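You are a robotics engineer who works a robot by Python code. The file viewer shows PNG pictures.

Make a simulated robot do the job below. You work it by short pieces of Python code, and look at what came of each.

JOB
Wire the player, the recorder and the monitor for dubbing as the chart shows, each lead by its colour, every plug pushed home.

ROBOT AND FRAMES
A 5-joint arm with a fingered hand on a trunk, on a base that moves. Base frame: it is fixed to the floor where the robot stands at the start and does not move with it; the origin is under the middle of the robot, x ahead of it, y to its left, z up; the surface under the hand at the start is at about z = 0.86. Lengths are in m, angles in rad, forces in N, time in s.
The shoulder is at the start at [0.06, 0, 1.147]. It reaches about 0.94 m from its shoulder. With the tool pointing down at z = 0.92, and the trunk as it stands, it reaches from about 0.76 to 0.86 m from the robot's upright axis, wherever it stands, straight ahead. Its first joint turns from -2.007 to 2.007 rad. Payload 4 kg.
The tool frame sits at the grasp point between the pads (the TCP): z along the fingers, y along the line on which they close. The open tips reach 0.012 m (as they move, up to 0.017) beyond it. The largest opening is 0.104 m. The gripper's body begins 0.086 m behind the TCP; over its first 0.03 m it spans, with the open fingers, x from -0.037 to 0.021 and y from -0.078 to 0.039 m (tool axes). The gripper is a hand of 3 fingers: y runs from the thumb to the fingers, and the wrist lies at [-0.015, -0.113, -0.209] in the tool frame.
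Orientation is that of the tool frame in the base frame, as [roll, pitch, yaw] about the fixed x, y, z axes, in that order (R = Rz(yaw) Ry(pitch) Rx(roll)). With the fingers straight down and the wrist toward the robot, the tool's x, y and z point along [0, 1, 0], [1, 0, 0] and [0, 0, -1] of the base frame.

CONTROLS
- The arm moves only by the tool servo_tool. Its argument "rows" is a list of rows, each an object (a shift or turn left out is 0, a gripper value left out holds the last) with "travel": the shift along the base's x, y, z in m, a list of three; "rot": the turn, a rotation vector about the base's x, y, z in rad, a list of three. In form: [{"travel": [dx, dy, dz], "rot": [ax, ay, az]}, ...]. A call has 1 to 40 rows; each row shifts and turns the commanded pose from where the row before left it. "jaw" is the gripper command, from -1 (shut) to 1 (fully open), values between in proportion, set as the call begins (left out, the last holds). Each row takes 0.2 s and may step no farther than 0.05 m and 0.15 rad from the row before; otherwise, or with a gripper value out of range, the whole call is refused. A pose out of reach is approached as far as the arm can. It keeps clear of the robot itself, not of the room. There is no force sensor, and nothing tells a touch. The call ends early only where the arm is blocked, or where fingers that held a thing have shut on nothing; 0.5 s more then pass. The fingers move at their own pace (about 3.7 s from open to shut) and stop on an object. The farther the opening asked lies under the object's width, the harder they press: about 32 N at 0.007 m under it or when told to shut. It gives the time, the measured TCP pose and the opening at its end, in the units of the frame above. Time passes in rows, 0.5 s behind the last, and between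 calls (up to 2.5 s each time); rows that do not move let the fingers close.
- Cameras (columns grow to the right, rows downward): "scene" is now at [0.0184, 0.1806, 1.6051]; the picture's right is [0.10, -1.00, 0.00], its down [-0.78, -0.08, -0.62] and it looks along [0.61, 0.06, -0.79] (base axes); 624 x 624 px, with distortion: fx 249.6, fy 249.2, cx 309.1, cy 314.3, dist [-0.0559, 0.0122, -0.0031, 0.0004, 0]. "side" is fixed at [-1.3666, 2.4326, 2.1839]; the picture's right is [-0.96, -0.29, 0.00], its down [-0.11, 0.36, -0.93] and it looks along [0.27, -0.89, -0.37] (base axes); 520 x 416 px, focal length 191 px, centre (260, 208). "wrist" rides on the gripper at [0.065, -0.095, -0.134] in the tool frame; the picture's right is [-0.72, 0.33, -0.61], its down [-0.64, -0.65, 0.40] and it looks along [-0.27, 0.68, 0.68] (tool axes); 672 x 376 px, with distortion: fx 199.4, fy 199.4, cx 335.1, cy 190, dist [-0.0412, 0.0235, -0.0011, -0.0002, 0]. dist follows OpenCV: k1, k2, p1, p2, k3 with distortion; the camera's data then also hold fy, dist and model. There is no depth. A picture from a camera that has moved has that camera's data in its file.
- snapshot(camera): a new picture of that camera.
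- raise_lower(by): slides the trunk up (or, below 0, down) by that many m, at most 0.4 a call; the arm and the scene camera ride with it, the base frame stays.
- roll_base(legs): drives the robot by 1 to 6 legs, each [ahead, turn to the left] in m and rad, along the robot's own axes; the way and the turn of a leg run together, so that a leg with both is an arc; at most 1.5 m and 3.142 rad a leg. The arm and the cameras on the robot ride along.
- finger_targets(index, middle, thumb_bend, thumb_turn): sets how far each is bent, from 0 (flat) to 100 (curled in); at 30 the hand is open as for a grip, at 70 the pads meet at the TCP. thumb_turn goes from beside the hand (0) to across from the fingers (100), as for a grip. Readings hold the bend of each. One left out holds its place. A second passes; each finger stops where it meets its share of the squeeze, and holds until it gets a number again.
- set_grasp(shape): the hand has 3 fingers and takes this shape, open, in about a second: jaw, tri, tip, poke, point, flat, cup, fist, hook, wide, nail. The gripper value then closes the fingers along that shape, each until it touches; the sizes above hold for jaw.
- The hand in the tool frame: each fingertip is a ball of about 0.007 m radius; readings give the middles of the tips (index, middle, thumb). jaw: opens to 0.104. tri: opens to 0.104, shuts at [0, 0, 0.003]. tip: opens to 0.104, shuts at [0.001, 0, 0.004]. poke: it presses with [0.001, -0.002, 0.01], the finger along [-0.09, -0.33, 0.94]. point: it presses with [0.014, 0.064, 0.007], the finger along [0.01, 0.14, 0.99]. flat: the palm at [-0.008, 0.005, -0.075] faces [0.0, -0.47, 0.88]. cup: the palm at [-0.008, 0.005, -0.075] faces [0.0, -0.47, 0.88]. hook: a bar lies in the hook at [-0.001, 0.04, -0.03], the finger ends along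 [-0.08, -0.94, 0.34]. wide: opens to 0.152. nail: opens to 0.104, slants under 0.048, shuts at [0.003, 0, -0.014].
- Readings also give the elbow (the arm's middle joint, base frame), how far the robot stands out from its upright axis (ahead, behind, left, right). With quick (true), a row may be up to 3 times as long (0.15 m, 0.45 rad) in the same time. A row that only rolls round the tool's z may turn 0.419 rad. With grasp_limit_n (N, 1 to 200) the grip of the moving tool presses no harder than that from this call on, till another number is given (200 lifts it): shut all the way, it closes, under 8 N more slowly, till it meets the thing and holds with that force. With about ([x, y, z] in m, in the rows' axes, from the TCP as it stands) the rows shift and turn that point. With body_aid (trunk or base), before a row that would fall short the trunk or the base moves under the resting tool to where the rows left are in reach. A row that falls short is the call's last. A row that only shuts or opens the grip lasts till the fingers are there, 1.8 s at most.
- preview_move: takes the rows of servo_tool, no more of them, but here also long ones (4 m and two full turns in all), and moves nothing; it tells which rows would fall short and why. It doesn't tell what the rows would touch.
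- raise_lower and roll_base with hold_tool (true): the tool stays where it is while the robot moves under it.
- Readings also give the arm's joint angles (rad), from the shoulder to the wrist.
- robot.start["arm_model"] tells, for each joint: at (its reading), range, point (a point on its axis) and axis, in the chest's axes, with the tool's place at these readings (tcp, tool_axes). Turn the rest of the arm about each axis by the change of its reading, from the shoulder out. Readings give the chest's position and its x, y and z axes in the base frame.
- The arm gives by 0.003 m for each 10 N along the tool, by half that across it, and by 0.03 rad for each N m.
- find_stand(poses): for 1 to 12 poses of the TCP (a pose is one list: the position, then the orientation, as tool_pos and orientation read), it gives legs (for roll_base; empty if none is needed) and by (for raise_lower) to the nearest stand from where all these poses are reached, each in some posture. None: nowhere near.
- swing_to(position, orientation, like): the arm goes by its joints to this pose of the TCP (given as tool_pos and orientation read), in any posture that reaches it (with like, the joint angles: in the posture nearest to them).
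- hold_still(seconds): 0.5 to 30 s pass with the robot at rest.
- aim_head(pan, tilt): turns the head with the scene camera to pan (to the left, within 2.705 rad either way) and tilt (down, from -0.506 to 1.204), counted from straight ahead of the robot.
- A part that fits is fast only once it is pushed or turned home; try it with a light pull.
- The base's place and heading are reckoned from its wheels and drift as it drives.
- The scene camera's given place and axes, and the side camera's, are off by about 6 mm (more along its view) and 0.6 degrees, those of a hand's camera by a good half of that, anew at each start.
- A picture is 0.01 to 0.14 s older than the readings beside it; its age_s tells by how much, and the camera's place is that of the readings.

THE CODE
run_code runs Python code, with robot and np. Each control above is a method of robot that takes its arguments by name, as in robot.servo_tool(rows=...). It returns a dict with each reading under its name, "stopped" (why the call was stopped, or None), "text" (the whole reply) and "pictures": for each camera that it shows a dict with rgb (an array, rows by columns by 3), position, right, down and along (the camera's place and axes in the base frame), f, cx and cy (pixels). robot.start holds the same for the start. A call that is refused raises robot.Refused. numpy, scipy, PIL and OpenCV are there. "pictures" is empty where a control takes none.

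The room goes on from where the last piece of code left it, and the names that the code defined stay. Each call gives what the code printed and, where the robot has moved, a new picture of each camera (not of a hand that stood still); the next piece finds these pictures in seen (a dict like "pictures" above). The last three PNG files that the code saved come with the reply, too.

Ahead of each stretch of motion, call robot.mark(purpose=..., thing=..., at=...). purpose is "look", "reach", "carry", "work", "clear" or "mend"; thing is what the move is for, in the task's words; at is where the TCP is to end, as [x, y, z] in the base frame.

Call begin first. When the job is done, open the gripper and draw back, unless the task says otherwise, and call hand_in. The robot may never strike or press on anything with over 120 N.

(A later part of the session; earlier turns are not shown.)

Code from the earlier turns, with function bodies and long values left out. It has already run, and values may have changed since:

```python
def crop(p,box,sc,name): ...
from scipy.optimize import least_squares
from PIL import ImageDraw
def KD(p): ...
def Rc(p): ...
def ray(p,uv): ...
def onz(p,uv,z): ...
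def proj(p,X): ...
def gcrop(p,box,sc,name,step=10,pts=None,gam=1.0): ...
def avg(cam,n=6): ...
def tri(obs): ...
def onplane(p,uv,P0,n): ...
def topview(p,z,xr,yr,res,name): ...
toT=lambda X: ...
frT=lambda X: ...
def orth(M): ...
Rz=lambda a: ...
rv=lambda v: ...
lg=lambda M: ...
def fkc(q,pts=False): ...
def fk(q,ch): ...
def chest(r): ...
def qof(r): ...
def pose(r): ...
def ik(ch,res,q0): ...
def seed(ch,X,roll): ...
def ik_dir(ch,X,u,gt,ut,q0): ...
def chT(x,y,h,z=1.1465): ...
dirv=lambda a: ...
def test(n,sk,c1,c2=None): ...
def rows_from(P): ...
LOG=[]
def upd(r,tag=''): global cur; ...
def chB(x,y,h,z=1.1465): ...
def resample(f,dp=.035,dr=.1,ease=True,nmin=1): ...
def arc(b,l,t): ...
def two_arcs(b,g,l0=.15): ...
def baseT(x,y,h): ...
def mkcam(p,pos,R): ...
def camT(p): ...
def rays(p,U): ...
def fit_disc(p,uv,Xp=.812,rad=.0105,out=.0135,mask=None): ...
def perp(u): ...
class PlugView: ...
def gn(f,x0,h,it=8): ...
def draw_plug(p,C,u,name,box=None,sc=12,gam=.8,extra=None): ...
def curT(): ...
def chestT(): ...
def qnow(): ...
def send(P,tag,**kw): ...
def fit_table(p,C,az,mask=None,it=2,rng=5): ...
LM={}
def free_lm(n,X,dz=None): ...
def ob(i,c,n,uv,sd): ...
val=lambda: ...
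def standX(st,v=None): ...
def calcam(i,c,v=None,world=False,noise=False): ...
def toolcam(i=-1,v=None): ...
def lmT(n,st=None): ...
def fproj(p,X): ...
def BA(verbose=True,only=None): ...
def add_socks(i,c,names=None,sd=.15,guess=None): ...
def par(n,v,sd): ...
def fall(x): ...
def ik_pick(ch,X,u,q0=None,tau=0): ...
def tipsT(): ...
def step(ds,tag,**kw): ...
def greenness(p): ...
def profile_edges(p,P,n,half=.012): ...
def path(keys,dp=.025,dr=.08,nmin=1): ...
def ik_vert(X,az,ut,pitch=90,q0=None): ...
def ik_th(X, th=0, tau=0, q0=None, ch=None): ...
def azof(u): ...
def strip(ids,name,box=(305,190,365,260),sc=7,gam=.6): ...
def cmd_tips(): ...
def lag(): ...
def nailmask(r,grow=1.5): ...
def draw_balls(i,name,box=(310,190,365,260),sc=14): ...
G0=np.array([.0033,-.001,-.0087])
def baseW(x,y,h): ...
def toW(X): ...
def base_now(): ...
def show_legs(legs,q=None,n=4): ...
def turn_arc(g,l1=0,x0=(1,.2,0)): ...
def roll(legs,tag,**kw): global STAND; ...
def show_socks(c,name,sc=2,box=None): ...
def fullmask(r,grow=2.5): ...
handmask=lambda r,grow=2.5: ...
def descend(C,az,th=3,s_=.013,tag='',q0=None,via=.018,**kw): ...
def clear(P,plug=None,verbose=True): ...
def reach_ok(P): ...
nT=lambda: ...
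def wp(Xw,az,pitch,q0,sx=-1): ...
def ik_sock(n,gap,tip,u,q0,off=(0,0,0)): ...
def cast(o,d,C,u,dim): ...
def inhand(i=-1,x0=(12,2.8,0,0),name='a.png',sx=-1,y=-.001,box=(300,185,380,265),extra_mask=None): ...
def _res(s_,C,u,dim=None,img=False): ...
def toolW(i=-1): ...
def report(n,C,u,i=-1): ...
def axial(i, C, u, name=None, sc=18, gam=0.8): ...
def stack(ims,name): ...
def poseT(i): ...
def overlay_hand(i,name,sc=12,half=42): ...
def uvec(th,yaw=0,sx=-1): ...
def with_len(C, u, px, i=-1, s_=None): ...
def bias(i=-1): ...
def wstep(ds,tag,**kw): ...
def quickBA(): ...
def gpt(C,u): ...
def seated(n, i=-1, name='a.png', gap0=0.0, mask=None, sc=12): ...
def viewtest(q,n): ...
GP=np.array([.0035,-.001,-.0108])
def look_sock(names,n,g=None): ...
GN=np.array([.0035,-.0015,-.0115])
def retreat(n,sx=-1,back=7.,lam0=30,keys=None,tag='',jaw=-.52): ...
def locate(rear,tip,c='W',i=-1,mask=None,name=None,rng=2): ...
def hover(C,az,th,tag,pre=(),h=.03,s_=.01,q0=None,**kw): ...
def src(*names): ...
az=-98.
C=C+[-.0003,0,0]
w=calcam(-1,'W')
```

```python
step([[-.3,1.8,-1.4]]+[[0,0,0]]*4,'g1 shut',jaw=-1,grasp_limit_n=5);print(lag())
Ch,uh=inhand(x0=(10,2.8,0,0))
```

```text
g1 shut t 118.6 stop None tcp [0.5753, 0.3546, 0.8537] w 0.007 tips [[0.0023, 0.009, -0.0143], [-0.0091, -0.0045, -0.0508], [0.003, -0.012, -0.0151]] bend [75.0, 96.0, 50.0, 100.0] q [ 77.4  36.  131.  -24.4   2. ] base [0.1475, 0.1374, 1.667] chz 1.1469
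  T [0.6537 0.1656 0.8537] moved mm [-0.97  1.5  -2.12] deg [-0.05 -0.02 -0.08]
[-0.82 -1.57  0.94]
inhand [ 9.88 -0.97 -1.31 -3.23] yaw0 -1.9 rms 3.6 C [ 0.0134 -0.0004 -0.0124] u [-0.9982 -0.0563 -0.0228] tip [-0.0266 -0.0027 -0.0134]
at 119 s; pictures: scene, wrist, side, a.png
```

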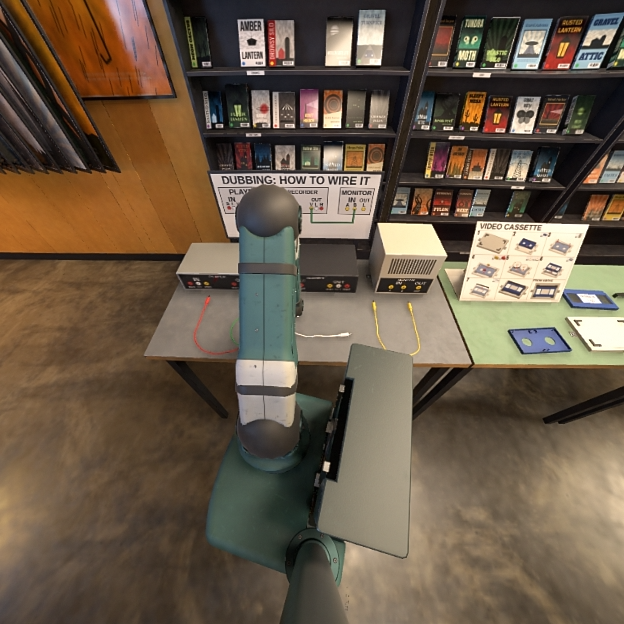

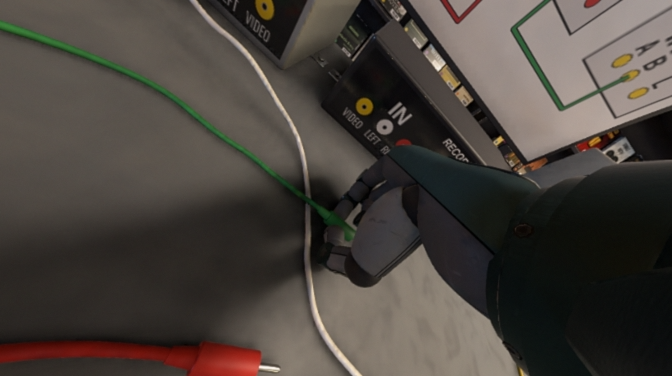

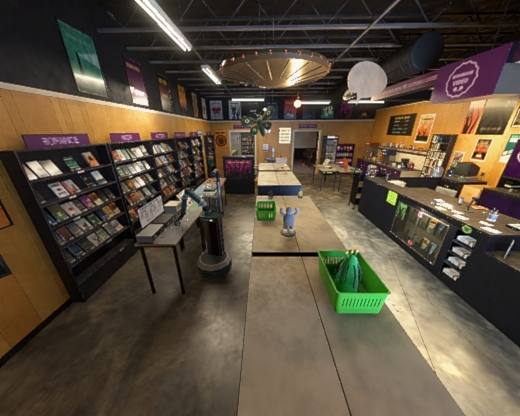

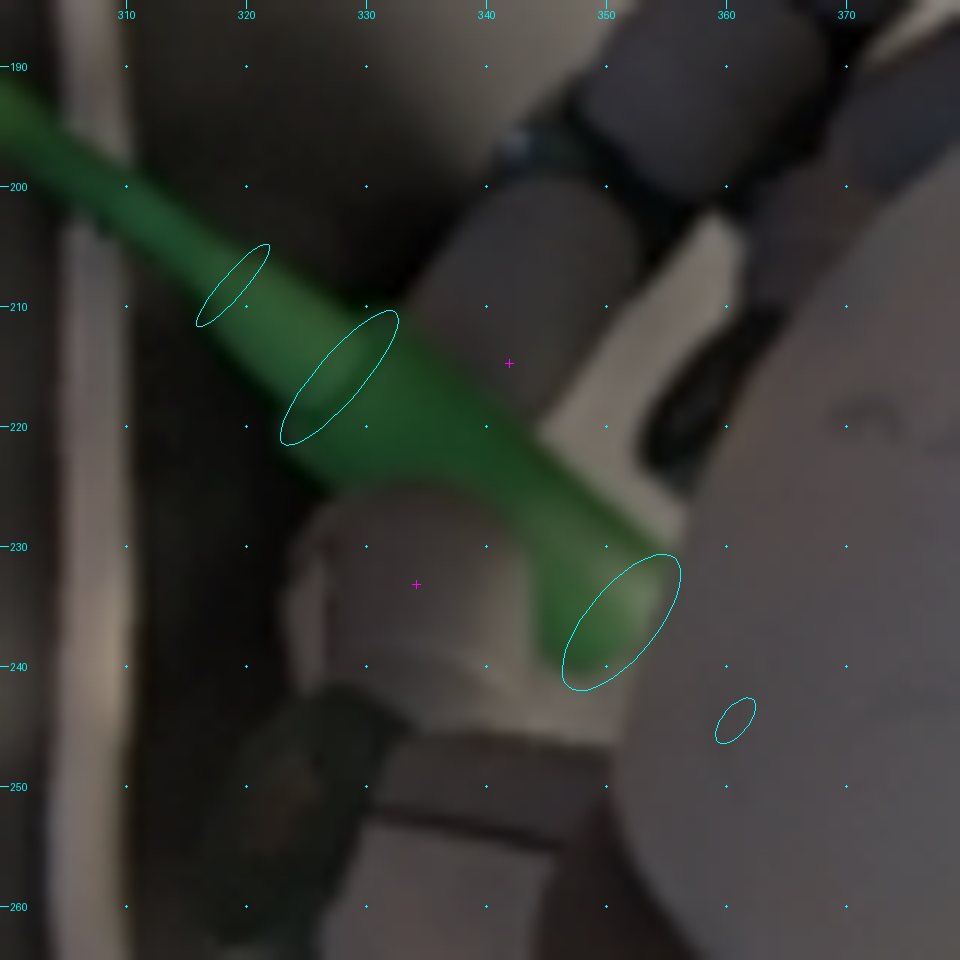

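```python
strip([27,28,29,31],'a.png',box=(310,190,370,260),sc=6)
p,R=curT();X=p+R@G0;print(toW(X),LM['oV'](val()),azof(nT()))
q0=qnow()
q1=wp(toW(X)+[0,0,.018],azof(-R[:,0])-azof(nT()),np.degrees(q0[1:4].sum())-90,q0)
q2=wp([.655,.085,.895],-68,66,q1)
q3=wp([.705,.022,.901],-22,84,q2)
u0=uvec(-3,1);tip0=GP+u0*.030
q4=ik_sock('oV',.012,tip0,uvec(2,1),q3,off=-bias())
for q in(q1,q2,q3,q4):
    p_,R_=fk(q,chestT());print(np.degrees(q).round(1),'plug pitch',np.degrees(np.arcsin((R_@u0)[2])).round(1),toW(p_+R_@G0))
P=path([q1,q2,q3,q4],dp=.02,dr=.10);print(len(P),clear(P,plug=-1),reach_ok(P))
print(np.array([toW(p+R@G0) for p,R in P]))
```

```text
[0.6823 0.1618 0.8625] [0.8136 0.0144 0.8998] 1.0627394546599302
[ 77.5  32.8 131.9 -22.    1.8] plug pitch 1.9 [0.6823 0.1618 0.8805]
[ 85.   29.  126.8   0.2 -32.3] plug pitch 15.1 [0.655 0.085 0.895]
[ 88.4  39.9 101.5  32.7 -79.5] plug pitch 7.7 [0.705 0.022 0.901]
[  87.4   49.6   83.3   44.8 -100.8] plug pitch 4.0 [0.772  0.0115 0.896 ]
clear {'rec': (13, 22, 11), 'table': (0, 0, 0)}
23 0.012532310468226233 True
[[0.6823 0.1619 0.8625]
 [0.6823 0.1619 0.8721]
 [0.682  0.1613 0.8818]
 [0.6779 0.1525 0.8862]
 [0.6734 0.1424 0.8884]
 [0.6685 0.1309 0.8901]
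 [0.6636 0.1182 0.8916]
 [0.6589 0.1046 0.893 ]
 [0.6556 0.091  0.8943]
 [0.6555 0.079  0.8957]
 [0.6589 0.0676 0.897 ]
 [0.6646 0.0567 0.8982]
 [0.672  0.0467 0.8991]
 [0.6804 0.0378 0.9   ]
 [0.6895 0.0302 0.9006]
 [0.6991 0.0244 0.9009]
 [0.7088 0.0208 0.901 ]
 [0.7194 0.018  0.9006]
 [0.7305 0.0157 0.8999]
 [0.7418 0.0139 0.8991]
 [0.7528 0.0126 0.8981]
 [0.7627 0.0119 0.897 ]
 [0.772  0.0115 0.896 ]]
at 119 s; pictures: scene, wrist, side, a.png
```

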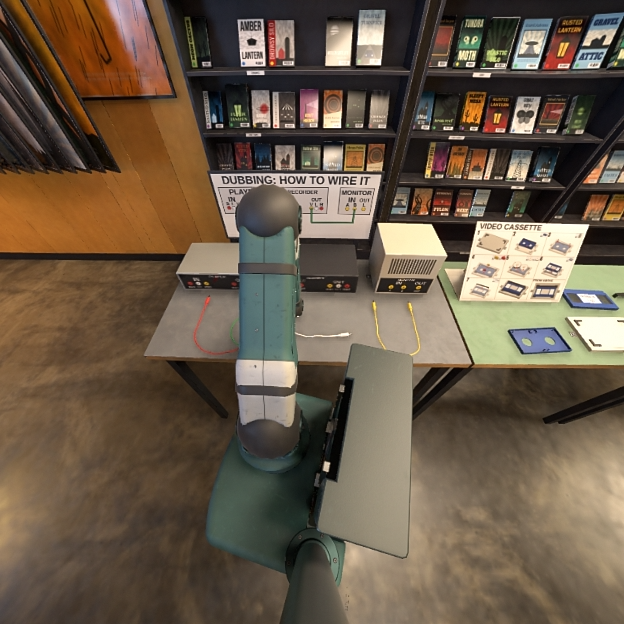

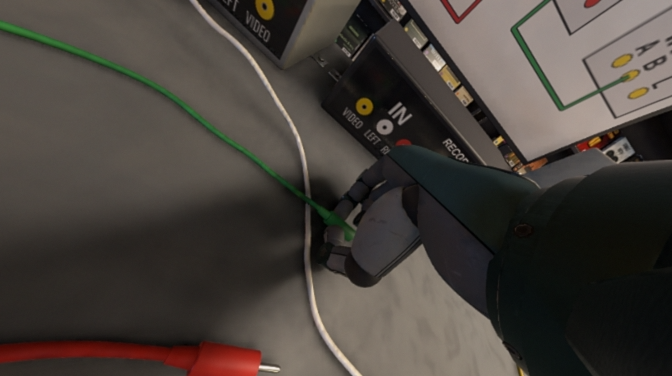

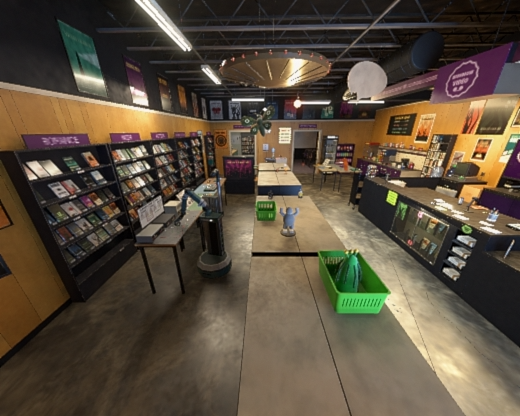

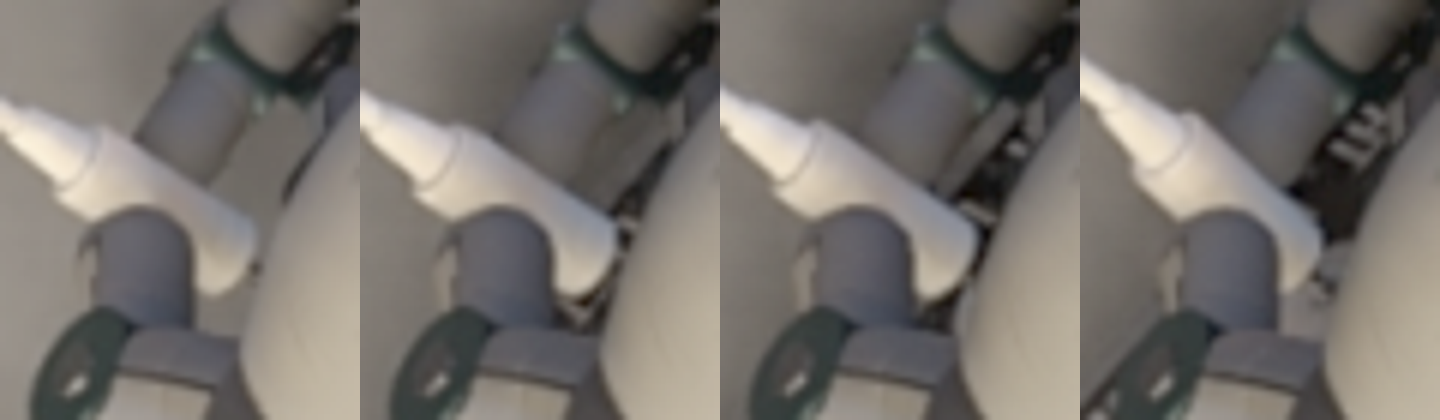

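```python
robot.mark(purpose='carry',thing='green lead, first plug, to recorder OUT VIDEO',at=frT(P[-1][0]).tolist())
send(P,'g1 carry',jaw=-1,grasp_limit_n=7)
Ch,uh=inhand(x0=(10,1,-3,0));show_socks('W','b.png');axial(-1,Ch,uh).save('c.png')
```

```text
g1 carry t 123.4 stop None tcp [0.7117, 0.2413, 0.8883] w 0.0057 tips [[0.0043, 0.0091, -0.0142], [-0.0088, -0.0026, -0.0591], [0.0044, -0.0123, -0.0152]] bend [75.0, 100.0, 50.0, 100.0] q [  87.2   49.6   83.5   44.3 -100.5] base [0.1475, 0.1374, 1.667] chz 1.1469
  n 22 T [0.7516 0.0167 0.8892] err mm [2.68 0.89 0.56] deg [-0.02 -0.34 -0.1 ]
inhand [11.41 -1.09  0.63 -3.85] yaw0 -0.3 rms 2.9 C [ 0.0149 -0.0002 -0.0129] u [-0.9977 -0.0671  0.0109] tip [-0.025  -0.0029 -0.0125]
W {'pV': [539.7, 19.9], 'rV': [471.9, 107.7], 'rL': [454.4, 131.2], 'rR': [436.1, 156.0], 'oV': [366.5, 248.7], 'oL': [343.2, 279.3], 'oR': [318.8, 311.0]}
-1 model length px 31.03 a [326.8032 214.4616] d [0.7346 0.6785]
at 123 s; pictures: scene, wrist, side, a.png, b.png, c.png
```

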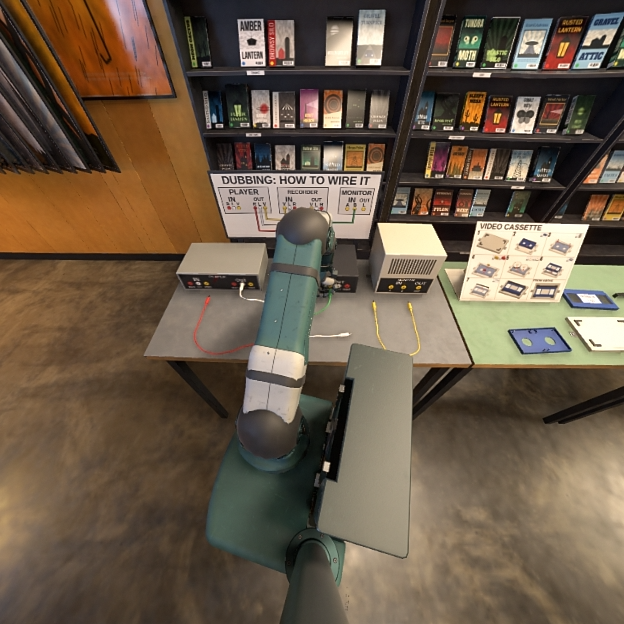

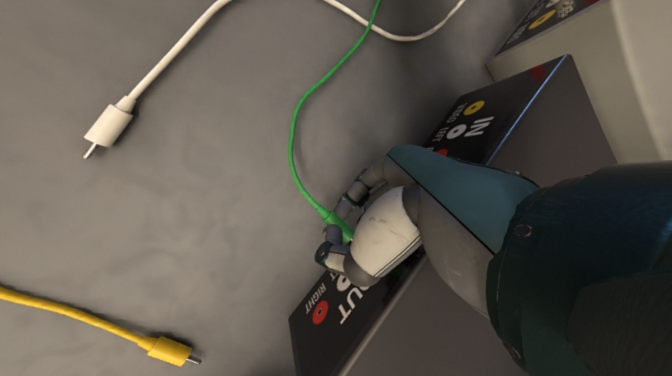

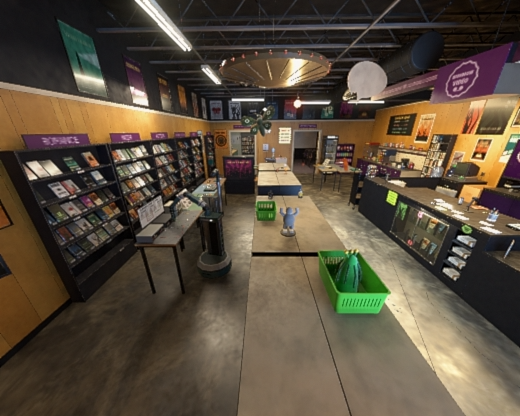

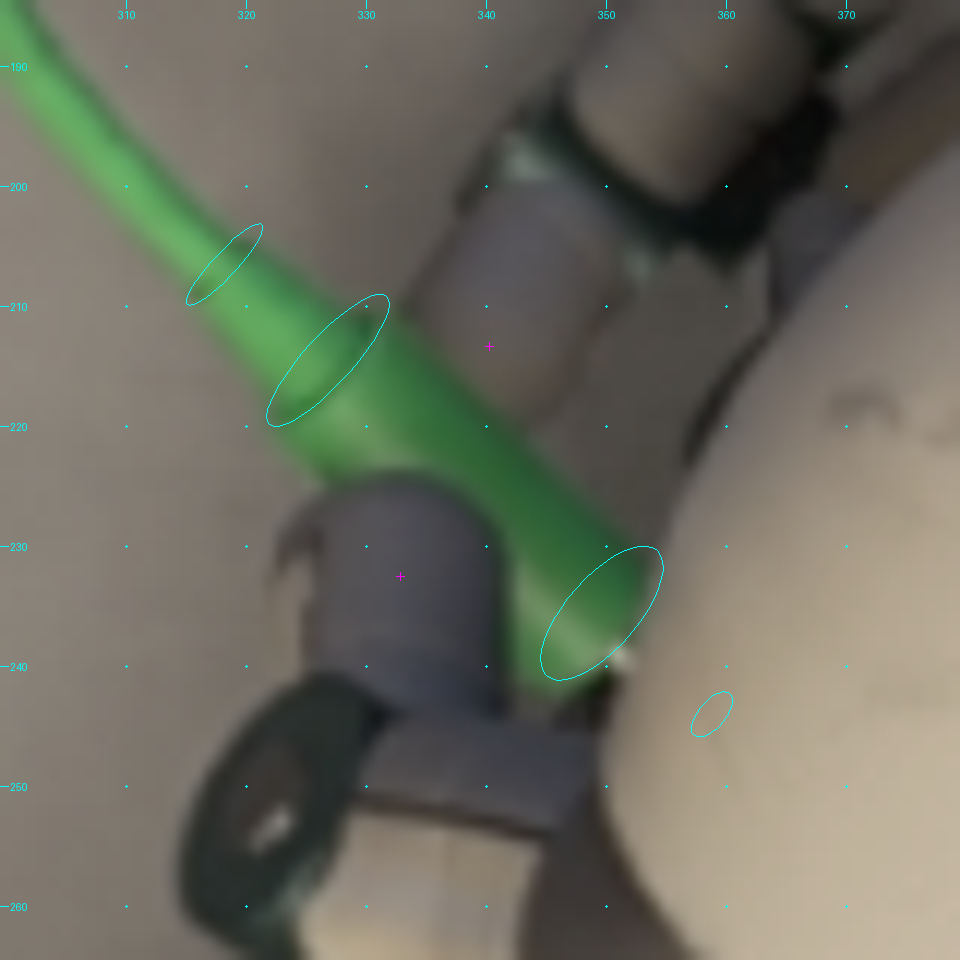

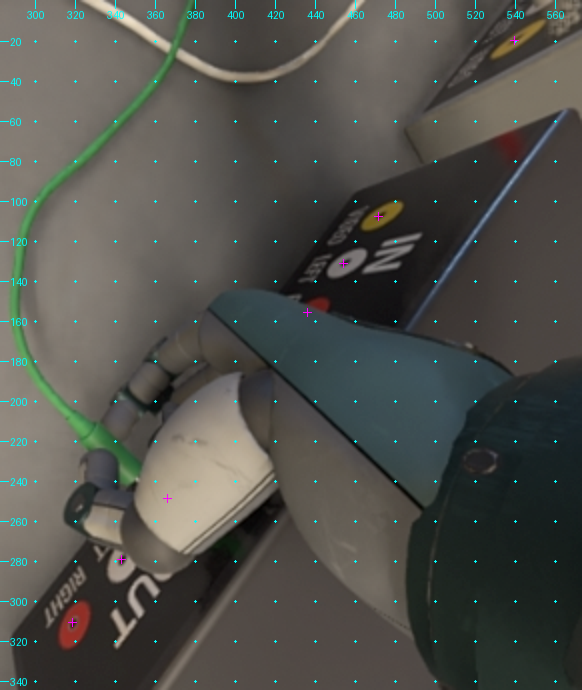

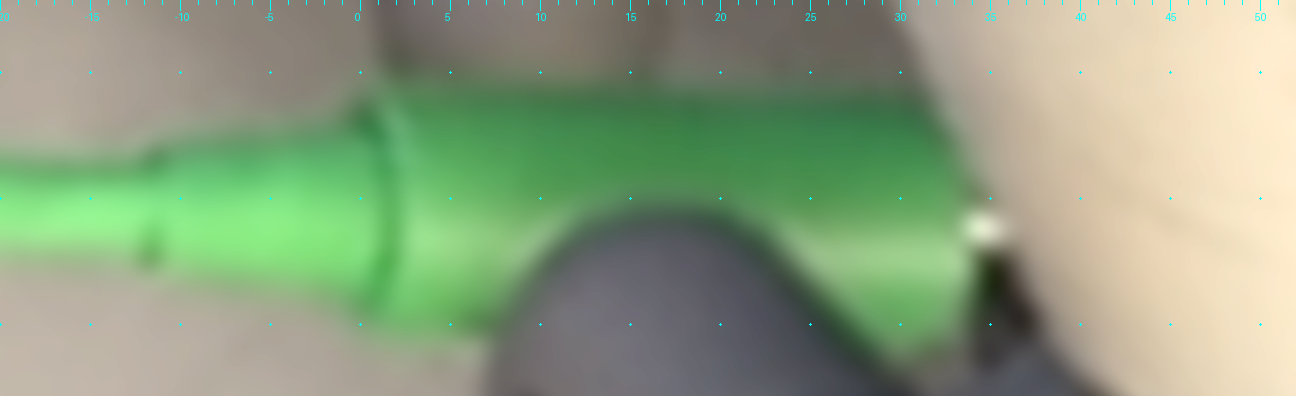

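```python
from scipy.ndimage import map_coordinates as mc
def axframe(i,C,u):
    tc=toolcam(i);a=proj(tc,C);b=proj(tc,C+u*.028);d=(b-a)/np.linalg.norm(b-a);return tc,a,d,np.array([-d[1],d[0]])
def prof(img,p,dv,s,wd=1.):
    n=np.array([-dv[1],dv[0]]);o=0
    for k in(-wd,0,wd):
        U=p+s[:,None]*dv+k*n;o=o+np.stack([mc(img[...,c].astype(float),[U[:,1],U[:,0]],order=3) for c in range(3)],1)/3
    return o
def edge_at(img,p,dv,rng=2.,wd=.7):
    s=np.arange(-rng-2.5,rng+2.51,.05);I=prof(img,p,dv,s,wd);g=np.linalg.norm(I[20:]-I[:-20],axis=1);sm=s[10:-10];m=np.abs(sm)<=rng
    k=np.argmax(g*m);return sm[k],g[k]
def edgefit(i,C,u,up,lo,rear,front,ymid=None,yaw0=0,ysd=3.,name='c.png',neck=(),pin=(),rng=2.2,extra=()):
    # up, lo: places along the axis where the body's edges are free; rear, front: places across it where the rims are seen
    tc,a,d,n=axframe(i,C,u);img=tc['rgb'];o=tc['position'];ft=np.array(LOG[i]['r']['fingertips'])
    ymid=(ft[0,1]+ft[2,1])/2+.0005 if ymid is None else ymid;sx=np.sign(u[0])
    def model(C,u,kind,x):
        v=o-C;v-=u*(v@u);v/=np.linalg.norm(v);w=np.cross(u,v)
        if (proj(tc,C+w*.006)-proj(tc,C))@n<0:w=-w
        if kind in('up','lo','nu','nl','pu','pl'):
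            sg=-1 if kind in('up','nu','pu') else 1
            ends={'u':((0,.006),(.028,.006)),'l':((0,.006),(.028,.006)),'n':((-.01,NR[0]),(0,NR[1])),'p':((.028,.002),(.04,.002))}[kind[0]]
            U=proj(tc,np.array([C+u*s+sg*w*r for s,r in ends]))-a;T,L=U@d,U@n;return L[0]+(L[1]-L[0])*(x-T[0])/(T[1]-T[0])
        ph=np.linspace(-1.5,1.5,41);U=proj(tc,C+u*(0 if kind=='rear' else .028)+.006*(np.cos(ph)[:,None]*v+np.sin(ph)[:,None]*w))-a
        return np.interp(x,U@n,U@d)
    O=[]
    for kind,xs in(('up',up),('lo',lo),('rear',rear),('front',front),('nu',neck),('nl',neck),('pu',pin),('pl',pin)):
        for x in xs:
            y=model(C,u,kind,x);rim=kind in('rear','front');p=a+(d*y+n*x if rim else d*x+n*y)
            s,g=edge_at(img,p,d if rim else n,rng if kind[0]!='p' else 1.5);O.append((kind,x,y+s,g))
    O+=list(extra)
    def mk(x):
        v=uvec(x[3],x[4],sx);return np.array([.0035,x[1]*1e-3,x[2]*1e-3])-v*x[0]*1e-3,v
    G=gpt(C,u);x0=[(G-C)@u*1e3,G[1]*1e3,G[2]*1e3,np.degrees(np.arcsin(u[2])),np.degrees(np.arcsin(u[1]))]
    def rs(x):
        c,v=mk(x);return np.r_[[(model(c,v,k,xx)-y)/(.3 if k[0]!='n' else .5) for k,xx,y,g in O],(x[1]-ymid*1e3)/.3,(x[4]-yaw0)/ysd]
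    r=least_squares(rs,x0,loss='soft_l1');c,v=mk(r.x);sd=np.sqrt(np.diag(np.linalg.inv(r.jac.T@r.jac)))
    print('s,y,z,theta,yaw',r.x.round(2),'sd',sd.round(2),'tip',c+v*.04);print([(k,xx,round(y,1),round(float(e*.3),1)) for (k,xx,y,g),e in zip(O,r.fun)])
    I=axial(i,C,u);dr=ImageDraw.Draw(I);sc=18
    for k,xx,y,g in O:
        t,l=(y,xx) if k in('rear','front') else (xx,y);X,Y=(t+20)*sc,(l+11)*sc;dr.ellipse([X-3,Y-3,X+3,Y+3],outline=(255,0,255))
    e1,e2=perp(v)[:2];ph=np.linspace(0,6.29,50)
    for s,rr in((0,.006),(.028,.006),(.038,.002),(.04,.0002),(-.01,NR[0])):
        U=proj(tc,c+v*s+rr*(np.cos(ph)[:,None]*e1+np.sin(ph)[:,None]*e2))-a;dr.line([((t+20)*sc,(l+11)*sc) for t,l in zip(U@d,U@n)],fill=(255,255,255))
    I.save(name);return c,v
NR=(.003,.0042)
C1,u1=edgefit(-1,Ch,uh,up=range(4,30,4),lo=[2,4,6],rear=[-3,0,3],front=[4,5.5,7],neck=[-8,-3],ysd=30,name='a.png')
C2,u2=edgefit(-1,C1,u1,up=range(4,30,4),lo=[2,4,6],rear=[-3,0,3],front=[2.5,4,5],neck=[-8,-3],ysd=2,name='b.png')
look_sock(['rV','rL','oR'],'oV');report('oV',C1,u1);report('oV',C2,u2);print(bias()*1e3)
```

```text
s,y,z,theta,yaw [ 10.75  -1.04 -11.73   0.3   -6.33] sd [0.27 0.3  0.38 1.22 0.99] tip [-0.0256 -0.0043 -0.0116]
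[('up', 4, np.float64(-6.6), 0.1), ('up', 8, np.float64(-6.4), -0.0), ('up', 12, np.float64(-6.3), 0.0), ('up', 16, np.float64(-6.0), -0.1), ('up', 20, np.float64(-5.9), -0.0), ('up', 24, np.float64(-5.6), -0.2), ('up', 28, np.float64(-5.9), 0.3), ('lo', 2, np.float64(7.6), 0.1), ('lo', 4, np.float64(7.6), 0.1), ('lo', 6, np.float64(7.7), 0.1), ('rear', -3, np.float64(1.6), 0.5), ('rear', 0, np.float64(2.3), -0.1), ('rear', 3, np.float64(2.4), -0.3), ('front', 4, np.float64(34.0), 0.3), ('front', 5.5, np.float64(33.9), 0.0), ('front', 7, np.float64(33.6), -0.2), ('nu', -8, np.float64(-3.5), -0.2), ('nu', -3, np.float64(-3.9), -0.2), ('nl', -8, np.float64(4.1), 0.1), ('nl', -3, np.float64(4.8), 0.1)]
-1 model length px 31.03 a [326.8032 214.4616] d [0.7346 0.6785]
s,y,z,theta,yaw [ 10.8   -1.05 -11.75   0.61  -5.6 ] sd [0.27 0.3  0.38 1.16 0.9 ] tip [-0.0256 -0.0039 -0.0114]
[('up', 4, np.float64(-6.4), -0.7), ('up', 8, np.float64(-7.1), 0.0), ('up', 12, np.float64(-7.2), 0.1), ('up', 16, np.float64(-7.0), -0.1), ('up', 20, np.float64(-7.0), -0.1), ('up', 24, np.float64(-6.8), -0.2), ('up', 28, np.float64(-7.3), 0.2), ('lo', 2, np.float64(7.1), 0.1), ('lo', 4, np.float64(7.1), 0.2), ('lo', 6, np.float64(7.1), 0.1), ('rear', -3, np.float64(1.3), 0.4), ('rear', 0, np.float64(2.0), -0.1), ('rear', 3, np.float64(1.9), -0.1), ('front', 2.5, np.float64(33.7), 0.2), ('front', 4, np.float64(33.6), -0.0), ('front', 5, np.float64(33.5), -0.2), ('nu', -8, np.float64(-3.7), -0.1), ('nu', -3, np.float64(-4.4), -0.1), ('nl', -8, np.float64(3.8), 0.2), ('nl', -3, np.float64(4.4), 0.2)]
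-1 model length px 31.24 a [326.7963 215.0699] d [0.7134 0.7007]
grip - socket [-39.6   -1.07  -2.37] lag [ 1.06 -0.35  1.24]
tip - socket mm [-10.67  -3.03   1.49] yaw -4.9 pitch 6.1 | by readings [-10.3   -2.7    2.34]
tip - socket mm [-10.66  -2.82   1.17] yaw -4.5 pitch 5.4 | by readings [-10.3   -2.49   2.02]
[-0.361  -0.3422 -0.8335]
at 123 s; pictures: scene, wrist, side, a.png, b.png
```

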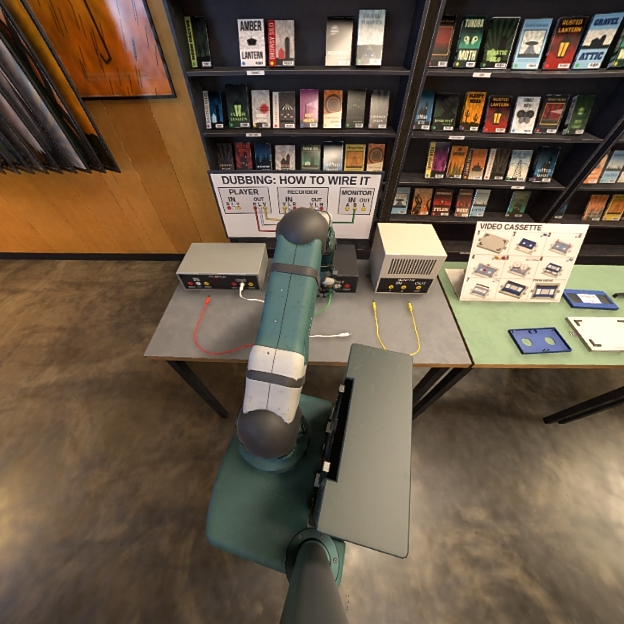

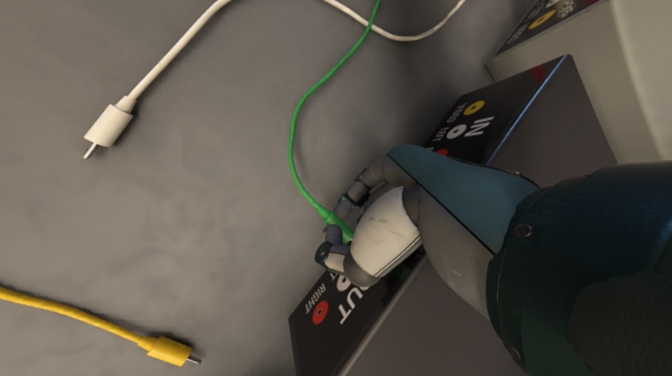

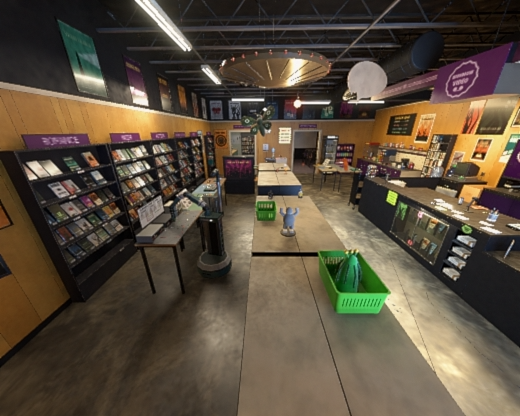

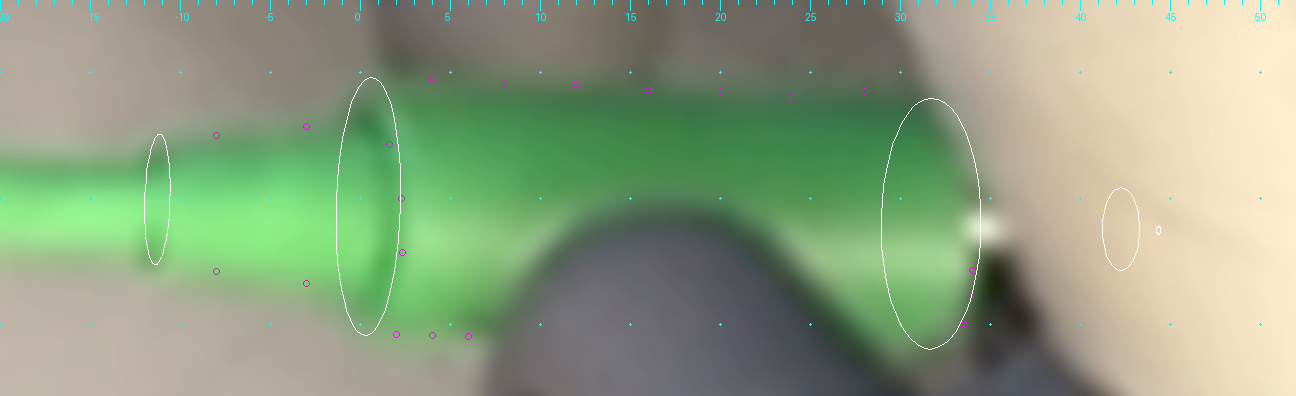

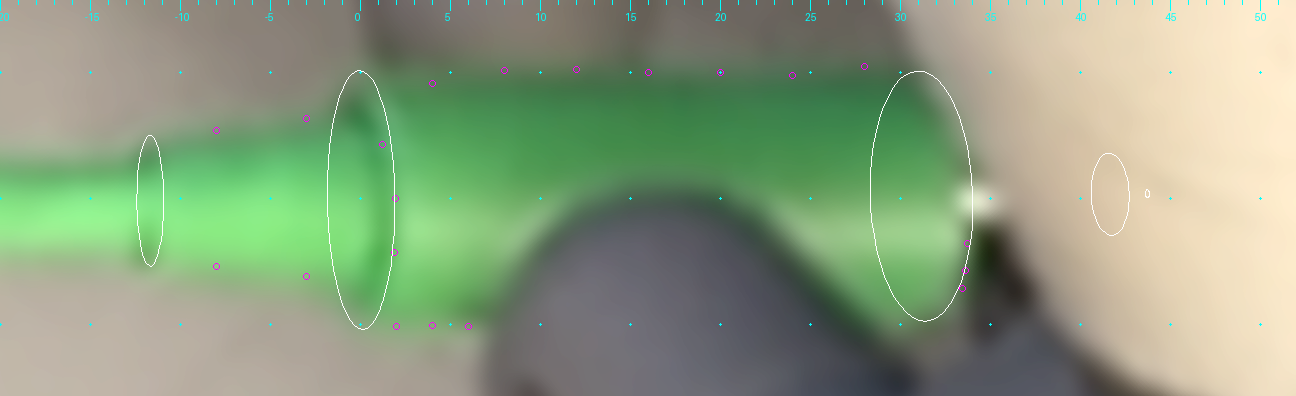

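```python
for i,nm,x0 in((28,'a.png',(13,1.5,-4,2)),(29,'b.png',(13,1.5,-4,2)),(31,'c.png',(13,1.5,8,0))):
    c_,u_=inhand(i,x0=x0,name='x.png')
    c_,u_=edgefit(i,c_,u_,up=range(4,30,4),lo=[2,4,6],rear=[-3,0,3],front=[-3,0,3],ysd=30,name=nm)
    report('pL',c_,u_,i)
```

```text
inhand [12.54  1.28 -7.77  0.9 ] yaw0 -0.8 rms 4.7 C [ 0.0159 -0.0012 -0.0087] u [-0.9907  0.0157 -0.1352] tip [-0.0237 -0.0006 -0.0141]
s,y,z,theta,yaw [ 13.5   -1.13 -10.88  -6.51   2.14] sd [0.29 0.3  0.43 1.25 0.98] tip [-0.0228 -0.0001 -0.0139]
[('up', 4, np.float64(-7.5), 0.2), ('up', 8, np.float64(-7.3), 0.1), ('up', 12, np.float64(-7.3), 0.1), ('up', 16, np.float64(-7.1), -0.2), ('up', 20, np.float64(-7.2), -0.0), ('up', 24, np.float64(-7.2), -0.0), ('up', 28, np.float64(-7.3), 0.1), ('lo', 2, np.float64(7.2), -0.1), ('lo', 4, np.float64(7.1), -0.1), ('lo', 6, np.float64(7.1), -0.0), ('rear', -3, np.float64(0.7), 0.0), ('rear', 0, np.float64(1.0), -0.1), ('rear', 3, np.float64(0.6), 0.1), ('front', -3, np.float64(32.9), 0.1), ('front', 0, np.float64(33.3), -0.1), ('front', 3, np.float64(33.0), -0.0)]
28 model length px 31.5 a [322.6243 216.1914] d [0.8359 0.5489]
tip - socket mm [-3.44 -0.02  0.82] yaw 9.3 pitch 12.1 | by readings [ -13.45 -349.64    1.55]
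inhand [12.87  1.15 -7.68 -0.07] yaw0 1.1 rms 4.5 C [ 0.0163 -0.001  -0.0088] u [-0.991  -0.0012 -0.1337] tip [-0.0234 -0.001  -0.0142]
s,y,z,theta,yaw [ 13.89  -1.59 -11.42  -7.63  -0.01] sd [0.3  0.3  0.43 1.39 1.08] tip [-0.0224 -0.0016 -0.0149]
[('up', 4, np.float64(-7.3), 0.1), ('up', 8, np.float64(-7.3), 0.1), ('up', 12, np.float64(-7.2), 0.1), ('up', 16, np.float64(-7.0), -0.1), ('up', 20, np.float64(-7.2), 0.1), ('up', 24, np.float64(-7.0), -0.0), ('up', 28, np.float64(-7.0), -0.0), ('lo', 2, np.float64(7.2), -0.0), ('lo', 4, np.float64(7.3), -0.1), ('lo', 6, np.float64(7.2), -0.0), ('rear', -3, np.float64(0.3), 0.1), ('rear', 0, np.float64(0.7), -0.1), ('rear', 3, np.float64(0.4), 0.0), ('front', -3, np.float64(33.2), -0.0), ('front', 0, np.float64(33.5), -0.0), ('front', 3, np.float64(33.3), 0.0)]
29 model length px 31.62 a [322.4928 215.734 ] d [0.8274 0.5616]
tip - socket mm [-0.42 -0.79  3.91] yaw 8.3 pitch 14.3 | by readings [ -13.95 -350.18    3.21]
inhand [14.29  1.11  8.9   3.64] yaw0 0.8 rms 4.8 C [ 0.0176 -0.0019 -0.0128] u [-0.986   0.0634  0.1544] tip [-0.0218  0.0006 -0.0066]
s,y,z,theta,yaw [ 15.19  -1.3  -11.09   5.8    1.49] sd [0.29 0.3  0.4  0.92 0.86] tip [-0.0212 -0.0007 -0.0086]
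[('up', 4, np.float64(-7.5), 0.2), ('up', 8, np.float64(-7.3), 0.0), ('up', 12, np.float64(-7.2), 0.0), ('up', 16, np.float64(-7.0), -0.2), ('up', 20, np.float64(-7.2), 0.1), ('up', 24, np.float64(-7.7), 0.6), ('up', 28, np.float64(-6.9), -0.2), ('lo', 2, np.float64(7.3), -0.0), ('lo', 4, np.float64(7.3), -0.1), ('lo', 6, np.float64(7.3), -0.2), ('rear', -3, np.float64(1.4), -0.1), ('rear', 0, np.float64(1.7), -0.1), ('rear', 3, np.float64(1.1), 0.2), ('front', -3, np.float64(31.5), 0.1), ('front', 0, np.float64(32.0), -0.0), ('front', 3, np.float64(31.8), -0.1)]
31 model length px 28.35 a [323.5973 214.0266] d [0.7447 0.6674]
tip - socket mm [1.72 0.07 2.83] yaw 4.1 pitch 4.7 | by readings [ -14.88 -353.27   -2.42]
at 123 s; pictures: b.png, x.png, c.png
```

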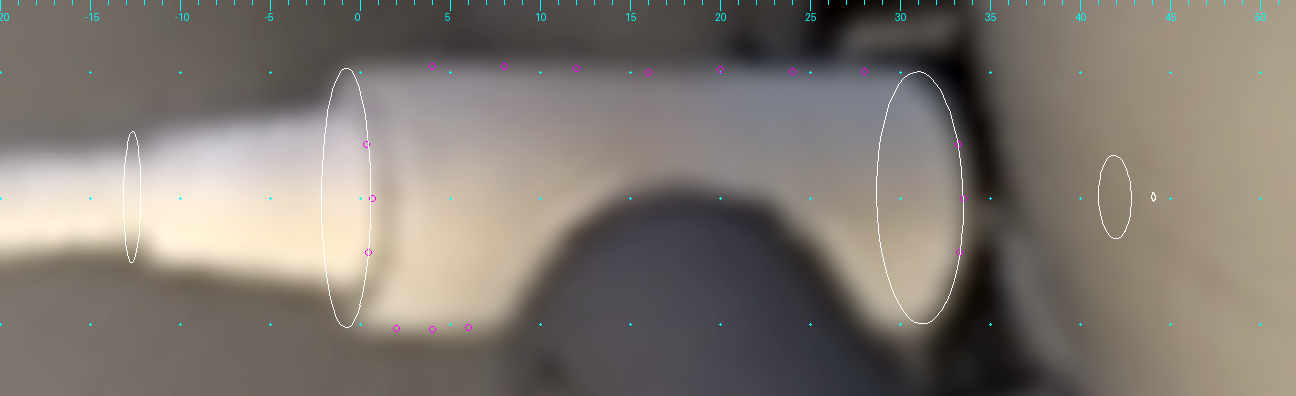

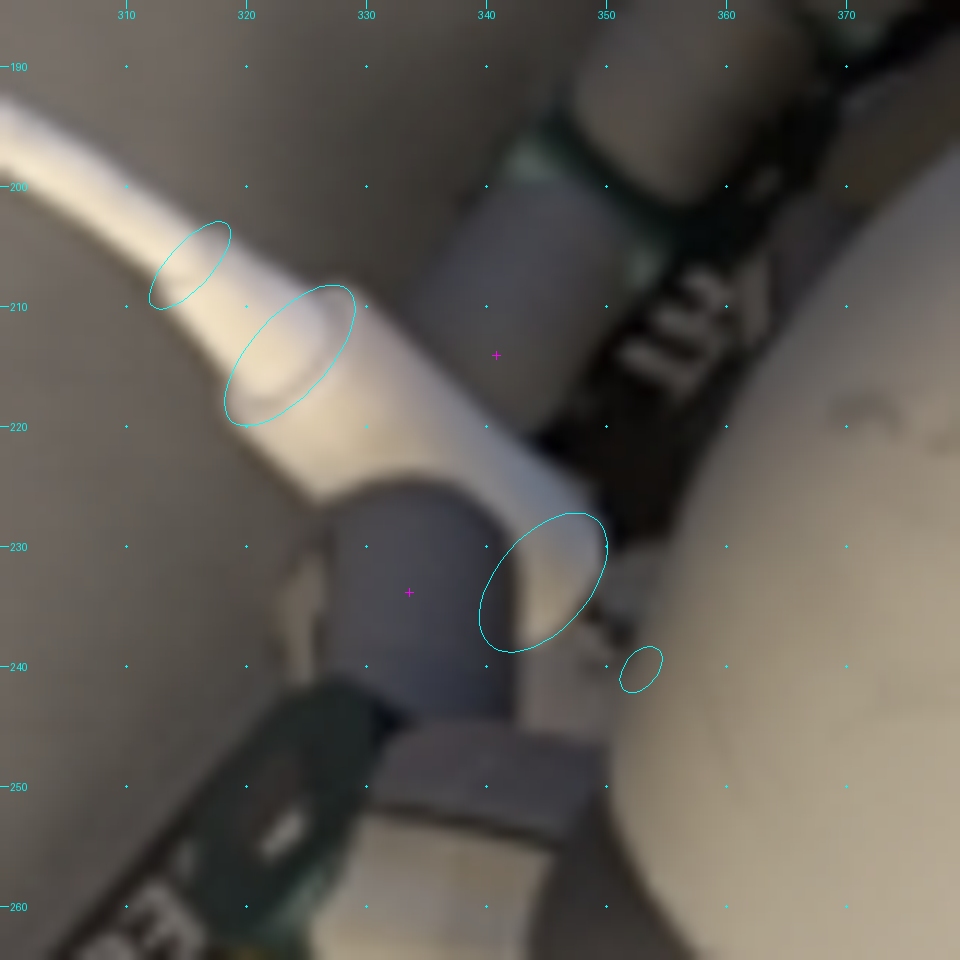

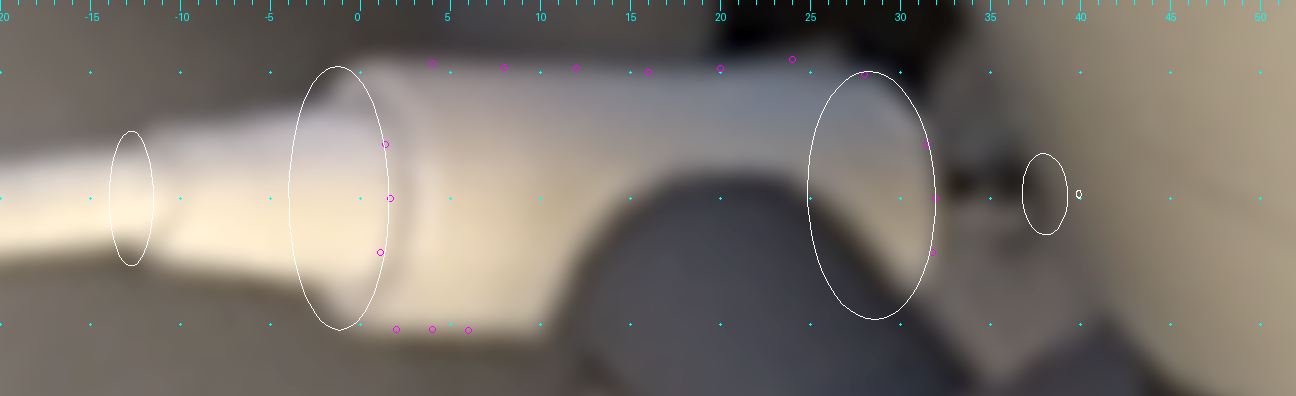

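```python
uh=uvec(1.0,-5.4);Ch=gpt(C2,u2)-uh*.0108;tip=Ch+uh*.04;report('oV',Ch,uh)
qa=ik_sock('oV',.006,tip,uvec(6,-4),qnow(),off=-bias());qb=ik_sock('oV',.0015,tip,uvec(7,-5),qa,off=-bias())
P=path([qa,qb],dp=.004,dr=.04);print(np.degrees(qb),len(P));assert clear(P)>.003 and reach_ok(P)
send(P,'g1 near')
def meas(n,names,C,u,**kw):
    k=dict(up=range(4,30,4),lo=[2,4,6],rear=[-2,0,2],front=[2.5,4,5],neck=[-8,-3],ysd=30,name='a.png');k.update(kw)
    C,u=edgefit(-1,C,u,**k);look_sock(names,n,gpt(C,u));d=report(n,C,u);return C,u,d
Ch,uh,d=meas('oV',['rV','rL','oR'],Ch,uh)
```

```text
tip - socket mm [-10.64  -2.86   0.95] yaw -4.6 pitch 5.0 | by readings [-10.28  -2.53   1.8 ]
[  87.0522   50.4651   81.7372   45.2017 -108.3192] 6
clear {'rec': (8, 5, 12), 'table': (24, 5, 1)}
g1 near t 124.7 stop None tcp [0.7205, 0.243, 0.8859] w 0.0057 tips [[0.0043, 0.0091, -0.0142], [-0.0088, -0.0026, -0.0591], [0.0044, -0.0123, -0.0152]] bend [75.0, 100.0, 50.0, 100.0] q [  87.1   50.7   81.6   45.5 -108.2] base [0.1475, 0.1374, 1.667] chz 1.1469
  n 5 T [0.7624 0.0162 0.8876] err mm [ 0.82 -0.04 -0.73] deg [ 0.06  0.46 -0.07]
s,y,z,theta,yaw [ 11.07  -1.03 -11.71   2.39  -4.7 ] sd [0.28 0.31 0.38 1.09 0.9 ] tip [-0.0253 -0.0034 -0.0105]
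[('up', 4, np.float64(-7.1), -0.1), ('up', 8, np.float64(-7.1), -0.1), ('up', 12, np.float64(-7.0), -0.0), ('up', 16, np.float64(-7.1), 0.1), ('up', 20, np.float64(-6.9), -0.0), ('up', 24, np.float64(-6.4), -0.5), ('up', 28, np.float64(-7.0), 0.2), ('lo', 2, np.float64(7.0), 0.2), ('lo', 4, np.float64(6.9), 0.2), ('lo', 6, np.float64(7.2), -0.1), ('rear', -2, np.float64(1.7), 0.2), ('rear', 0, np.float64(1.9), -0.0), ('rear', 2, np.float64(2.0), -0.1), ('front', 2.5, np.float64(33.5), -0.0), ('front', 4, np.float64(33.4), -0.2), ('front', 5, np.float64(32.4), 0.4), ('nu', -8, np.float64(-4.0), -0.2), ('nu', -3, np.float64(-4.0), -0.5), ('nl', -8, np.float64(3.7), 0.2), ('nl', -3, np.float64(4.2), 0.2)]
-1 model length px 31.02 a [326.7692 215.1275] d [0.717  0.6971]
grip - socket [-30.18  -1.94  -2.82] lag [ 1.93 -0.48  0.52]
tip - socket mm [-1.33 -0.43 -1.34] yaw 3.0 pitch 2.9 | by readings [-0.42  0.07 -0.91]
at 125 s; pictures: scene, wrist, side, a.png
```

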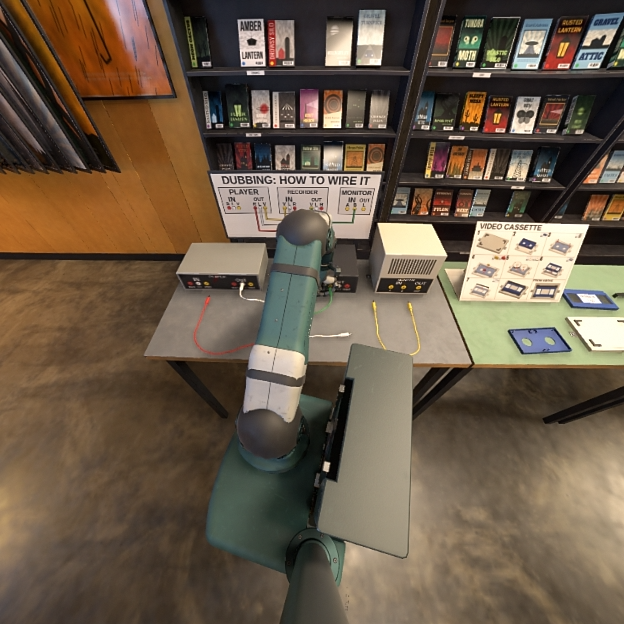

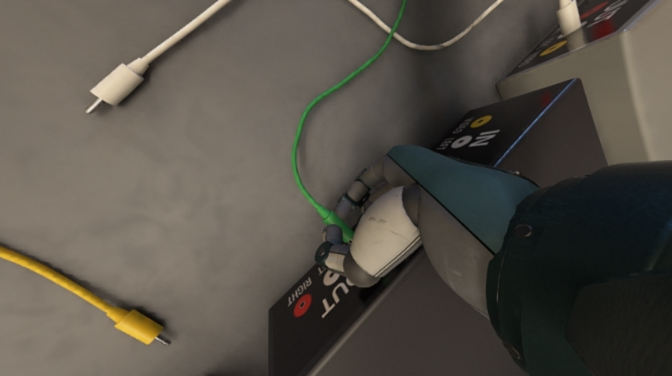

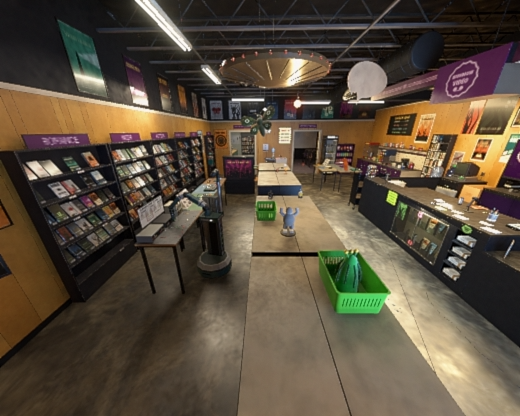

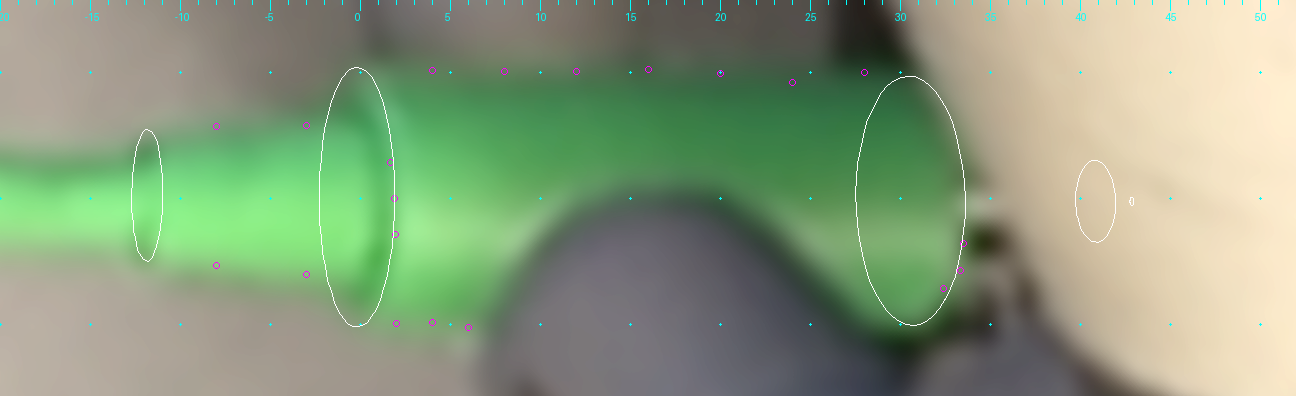

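```python
robot.mark(purpose='work',thing='green plug into recorder OUT VIDEO',at=frT(curT()[0]+nT()*.012).tolist())
wstep([[.6,.4,1.0],[1.5,0,.1],[1.7,.1,.1],[1.7,.1,.1]],'g1 start',jaw=-1,grasp_limit_n=9)
Ch,uh,d=meas('oV',['rV','rL','oR'],Ch,uh)
```

```text
g1 start t 125.9 stop None tcp [0.7259, 0.2463, 0.8879] w 0.0053 tips [[0.0042, 0.008, -0.0133], [-0.0088, -0.0026, -0.0591], [0.0044, -0.0123, -0.0152]] bend [75.0, 100.0, 50.0, 100.0] q [  86.9   51.2   80.3   46.2 -108. ] base [0.1475, 0.1374, 1.667] chz 1.1469
  T [0.7655 0.0184 0.8878] moved mm [3.1  2.14 0.22] deg [ 0.13  0.07 -0.03]
s,y,z,theta,yaw [ 11.97  -1.52 -12.08   2.32  -4.61] sd [0.29 0.34 0.43 1.21 0.97] tip [-0.0244 -0.0038 -0.0109]
[('up', 4, np.float64(-6.8), -0.1), ('up', 8, np.float64(-6.7), -0.3), ('up', 12, np.float64(-6.7), -0.3), ('up', 16, np.float64(-6.8), -0.1), ('up', 20, np.float64(-6.8), -0.0), ('up', 24, np.float64(-6.7), -0.1), ('up', 28, np.float64(-8.5), 1.7), ('lo', 2, np.float64(7.2), 0.3), ('lo', 4, np.float64(7.3), 0.1), ('lo', 6, np.float64(5.0), 2.4), ('rear', -2, np.float64(-0.1), 1.3), ('rear', 0, np.float64(1.5), -0.1), ('rear', 2, np.float64(1.6), -0.3), ('front', 2.5, np.float64(33.0), 0.2), ('front', 4, np.float64(32.7), 0.1), ('front', 5, np.float64(32.6), -0.1), ('nu', -8, np.float64(-3.8), -0.1), ('nu', -3, np.float64(-3.9), -0.4), ('nl', -8, np.float64(4.1), 0.2), ('nl', -3, np.float64(4.5), 0.3)]
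-1 model length px 30.72 a [326.653  214.9127] d [0.7125 0.7016]
  note 52 W oR [296.1 303.8] [297.4 301.4] [9.73 0.6  3.52]
grip - socket [-25.77  -1.06  -1.45] lag [-0.45  0.93 -0.45]
tip - socket mm [ 2.19  0.41 -0.01] yaw 3.0 pitch 2.9 | by readings [ 1.84  1.97 -0.16]
at 126 s; pictures: scene, wrist, side, a.png
```

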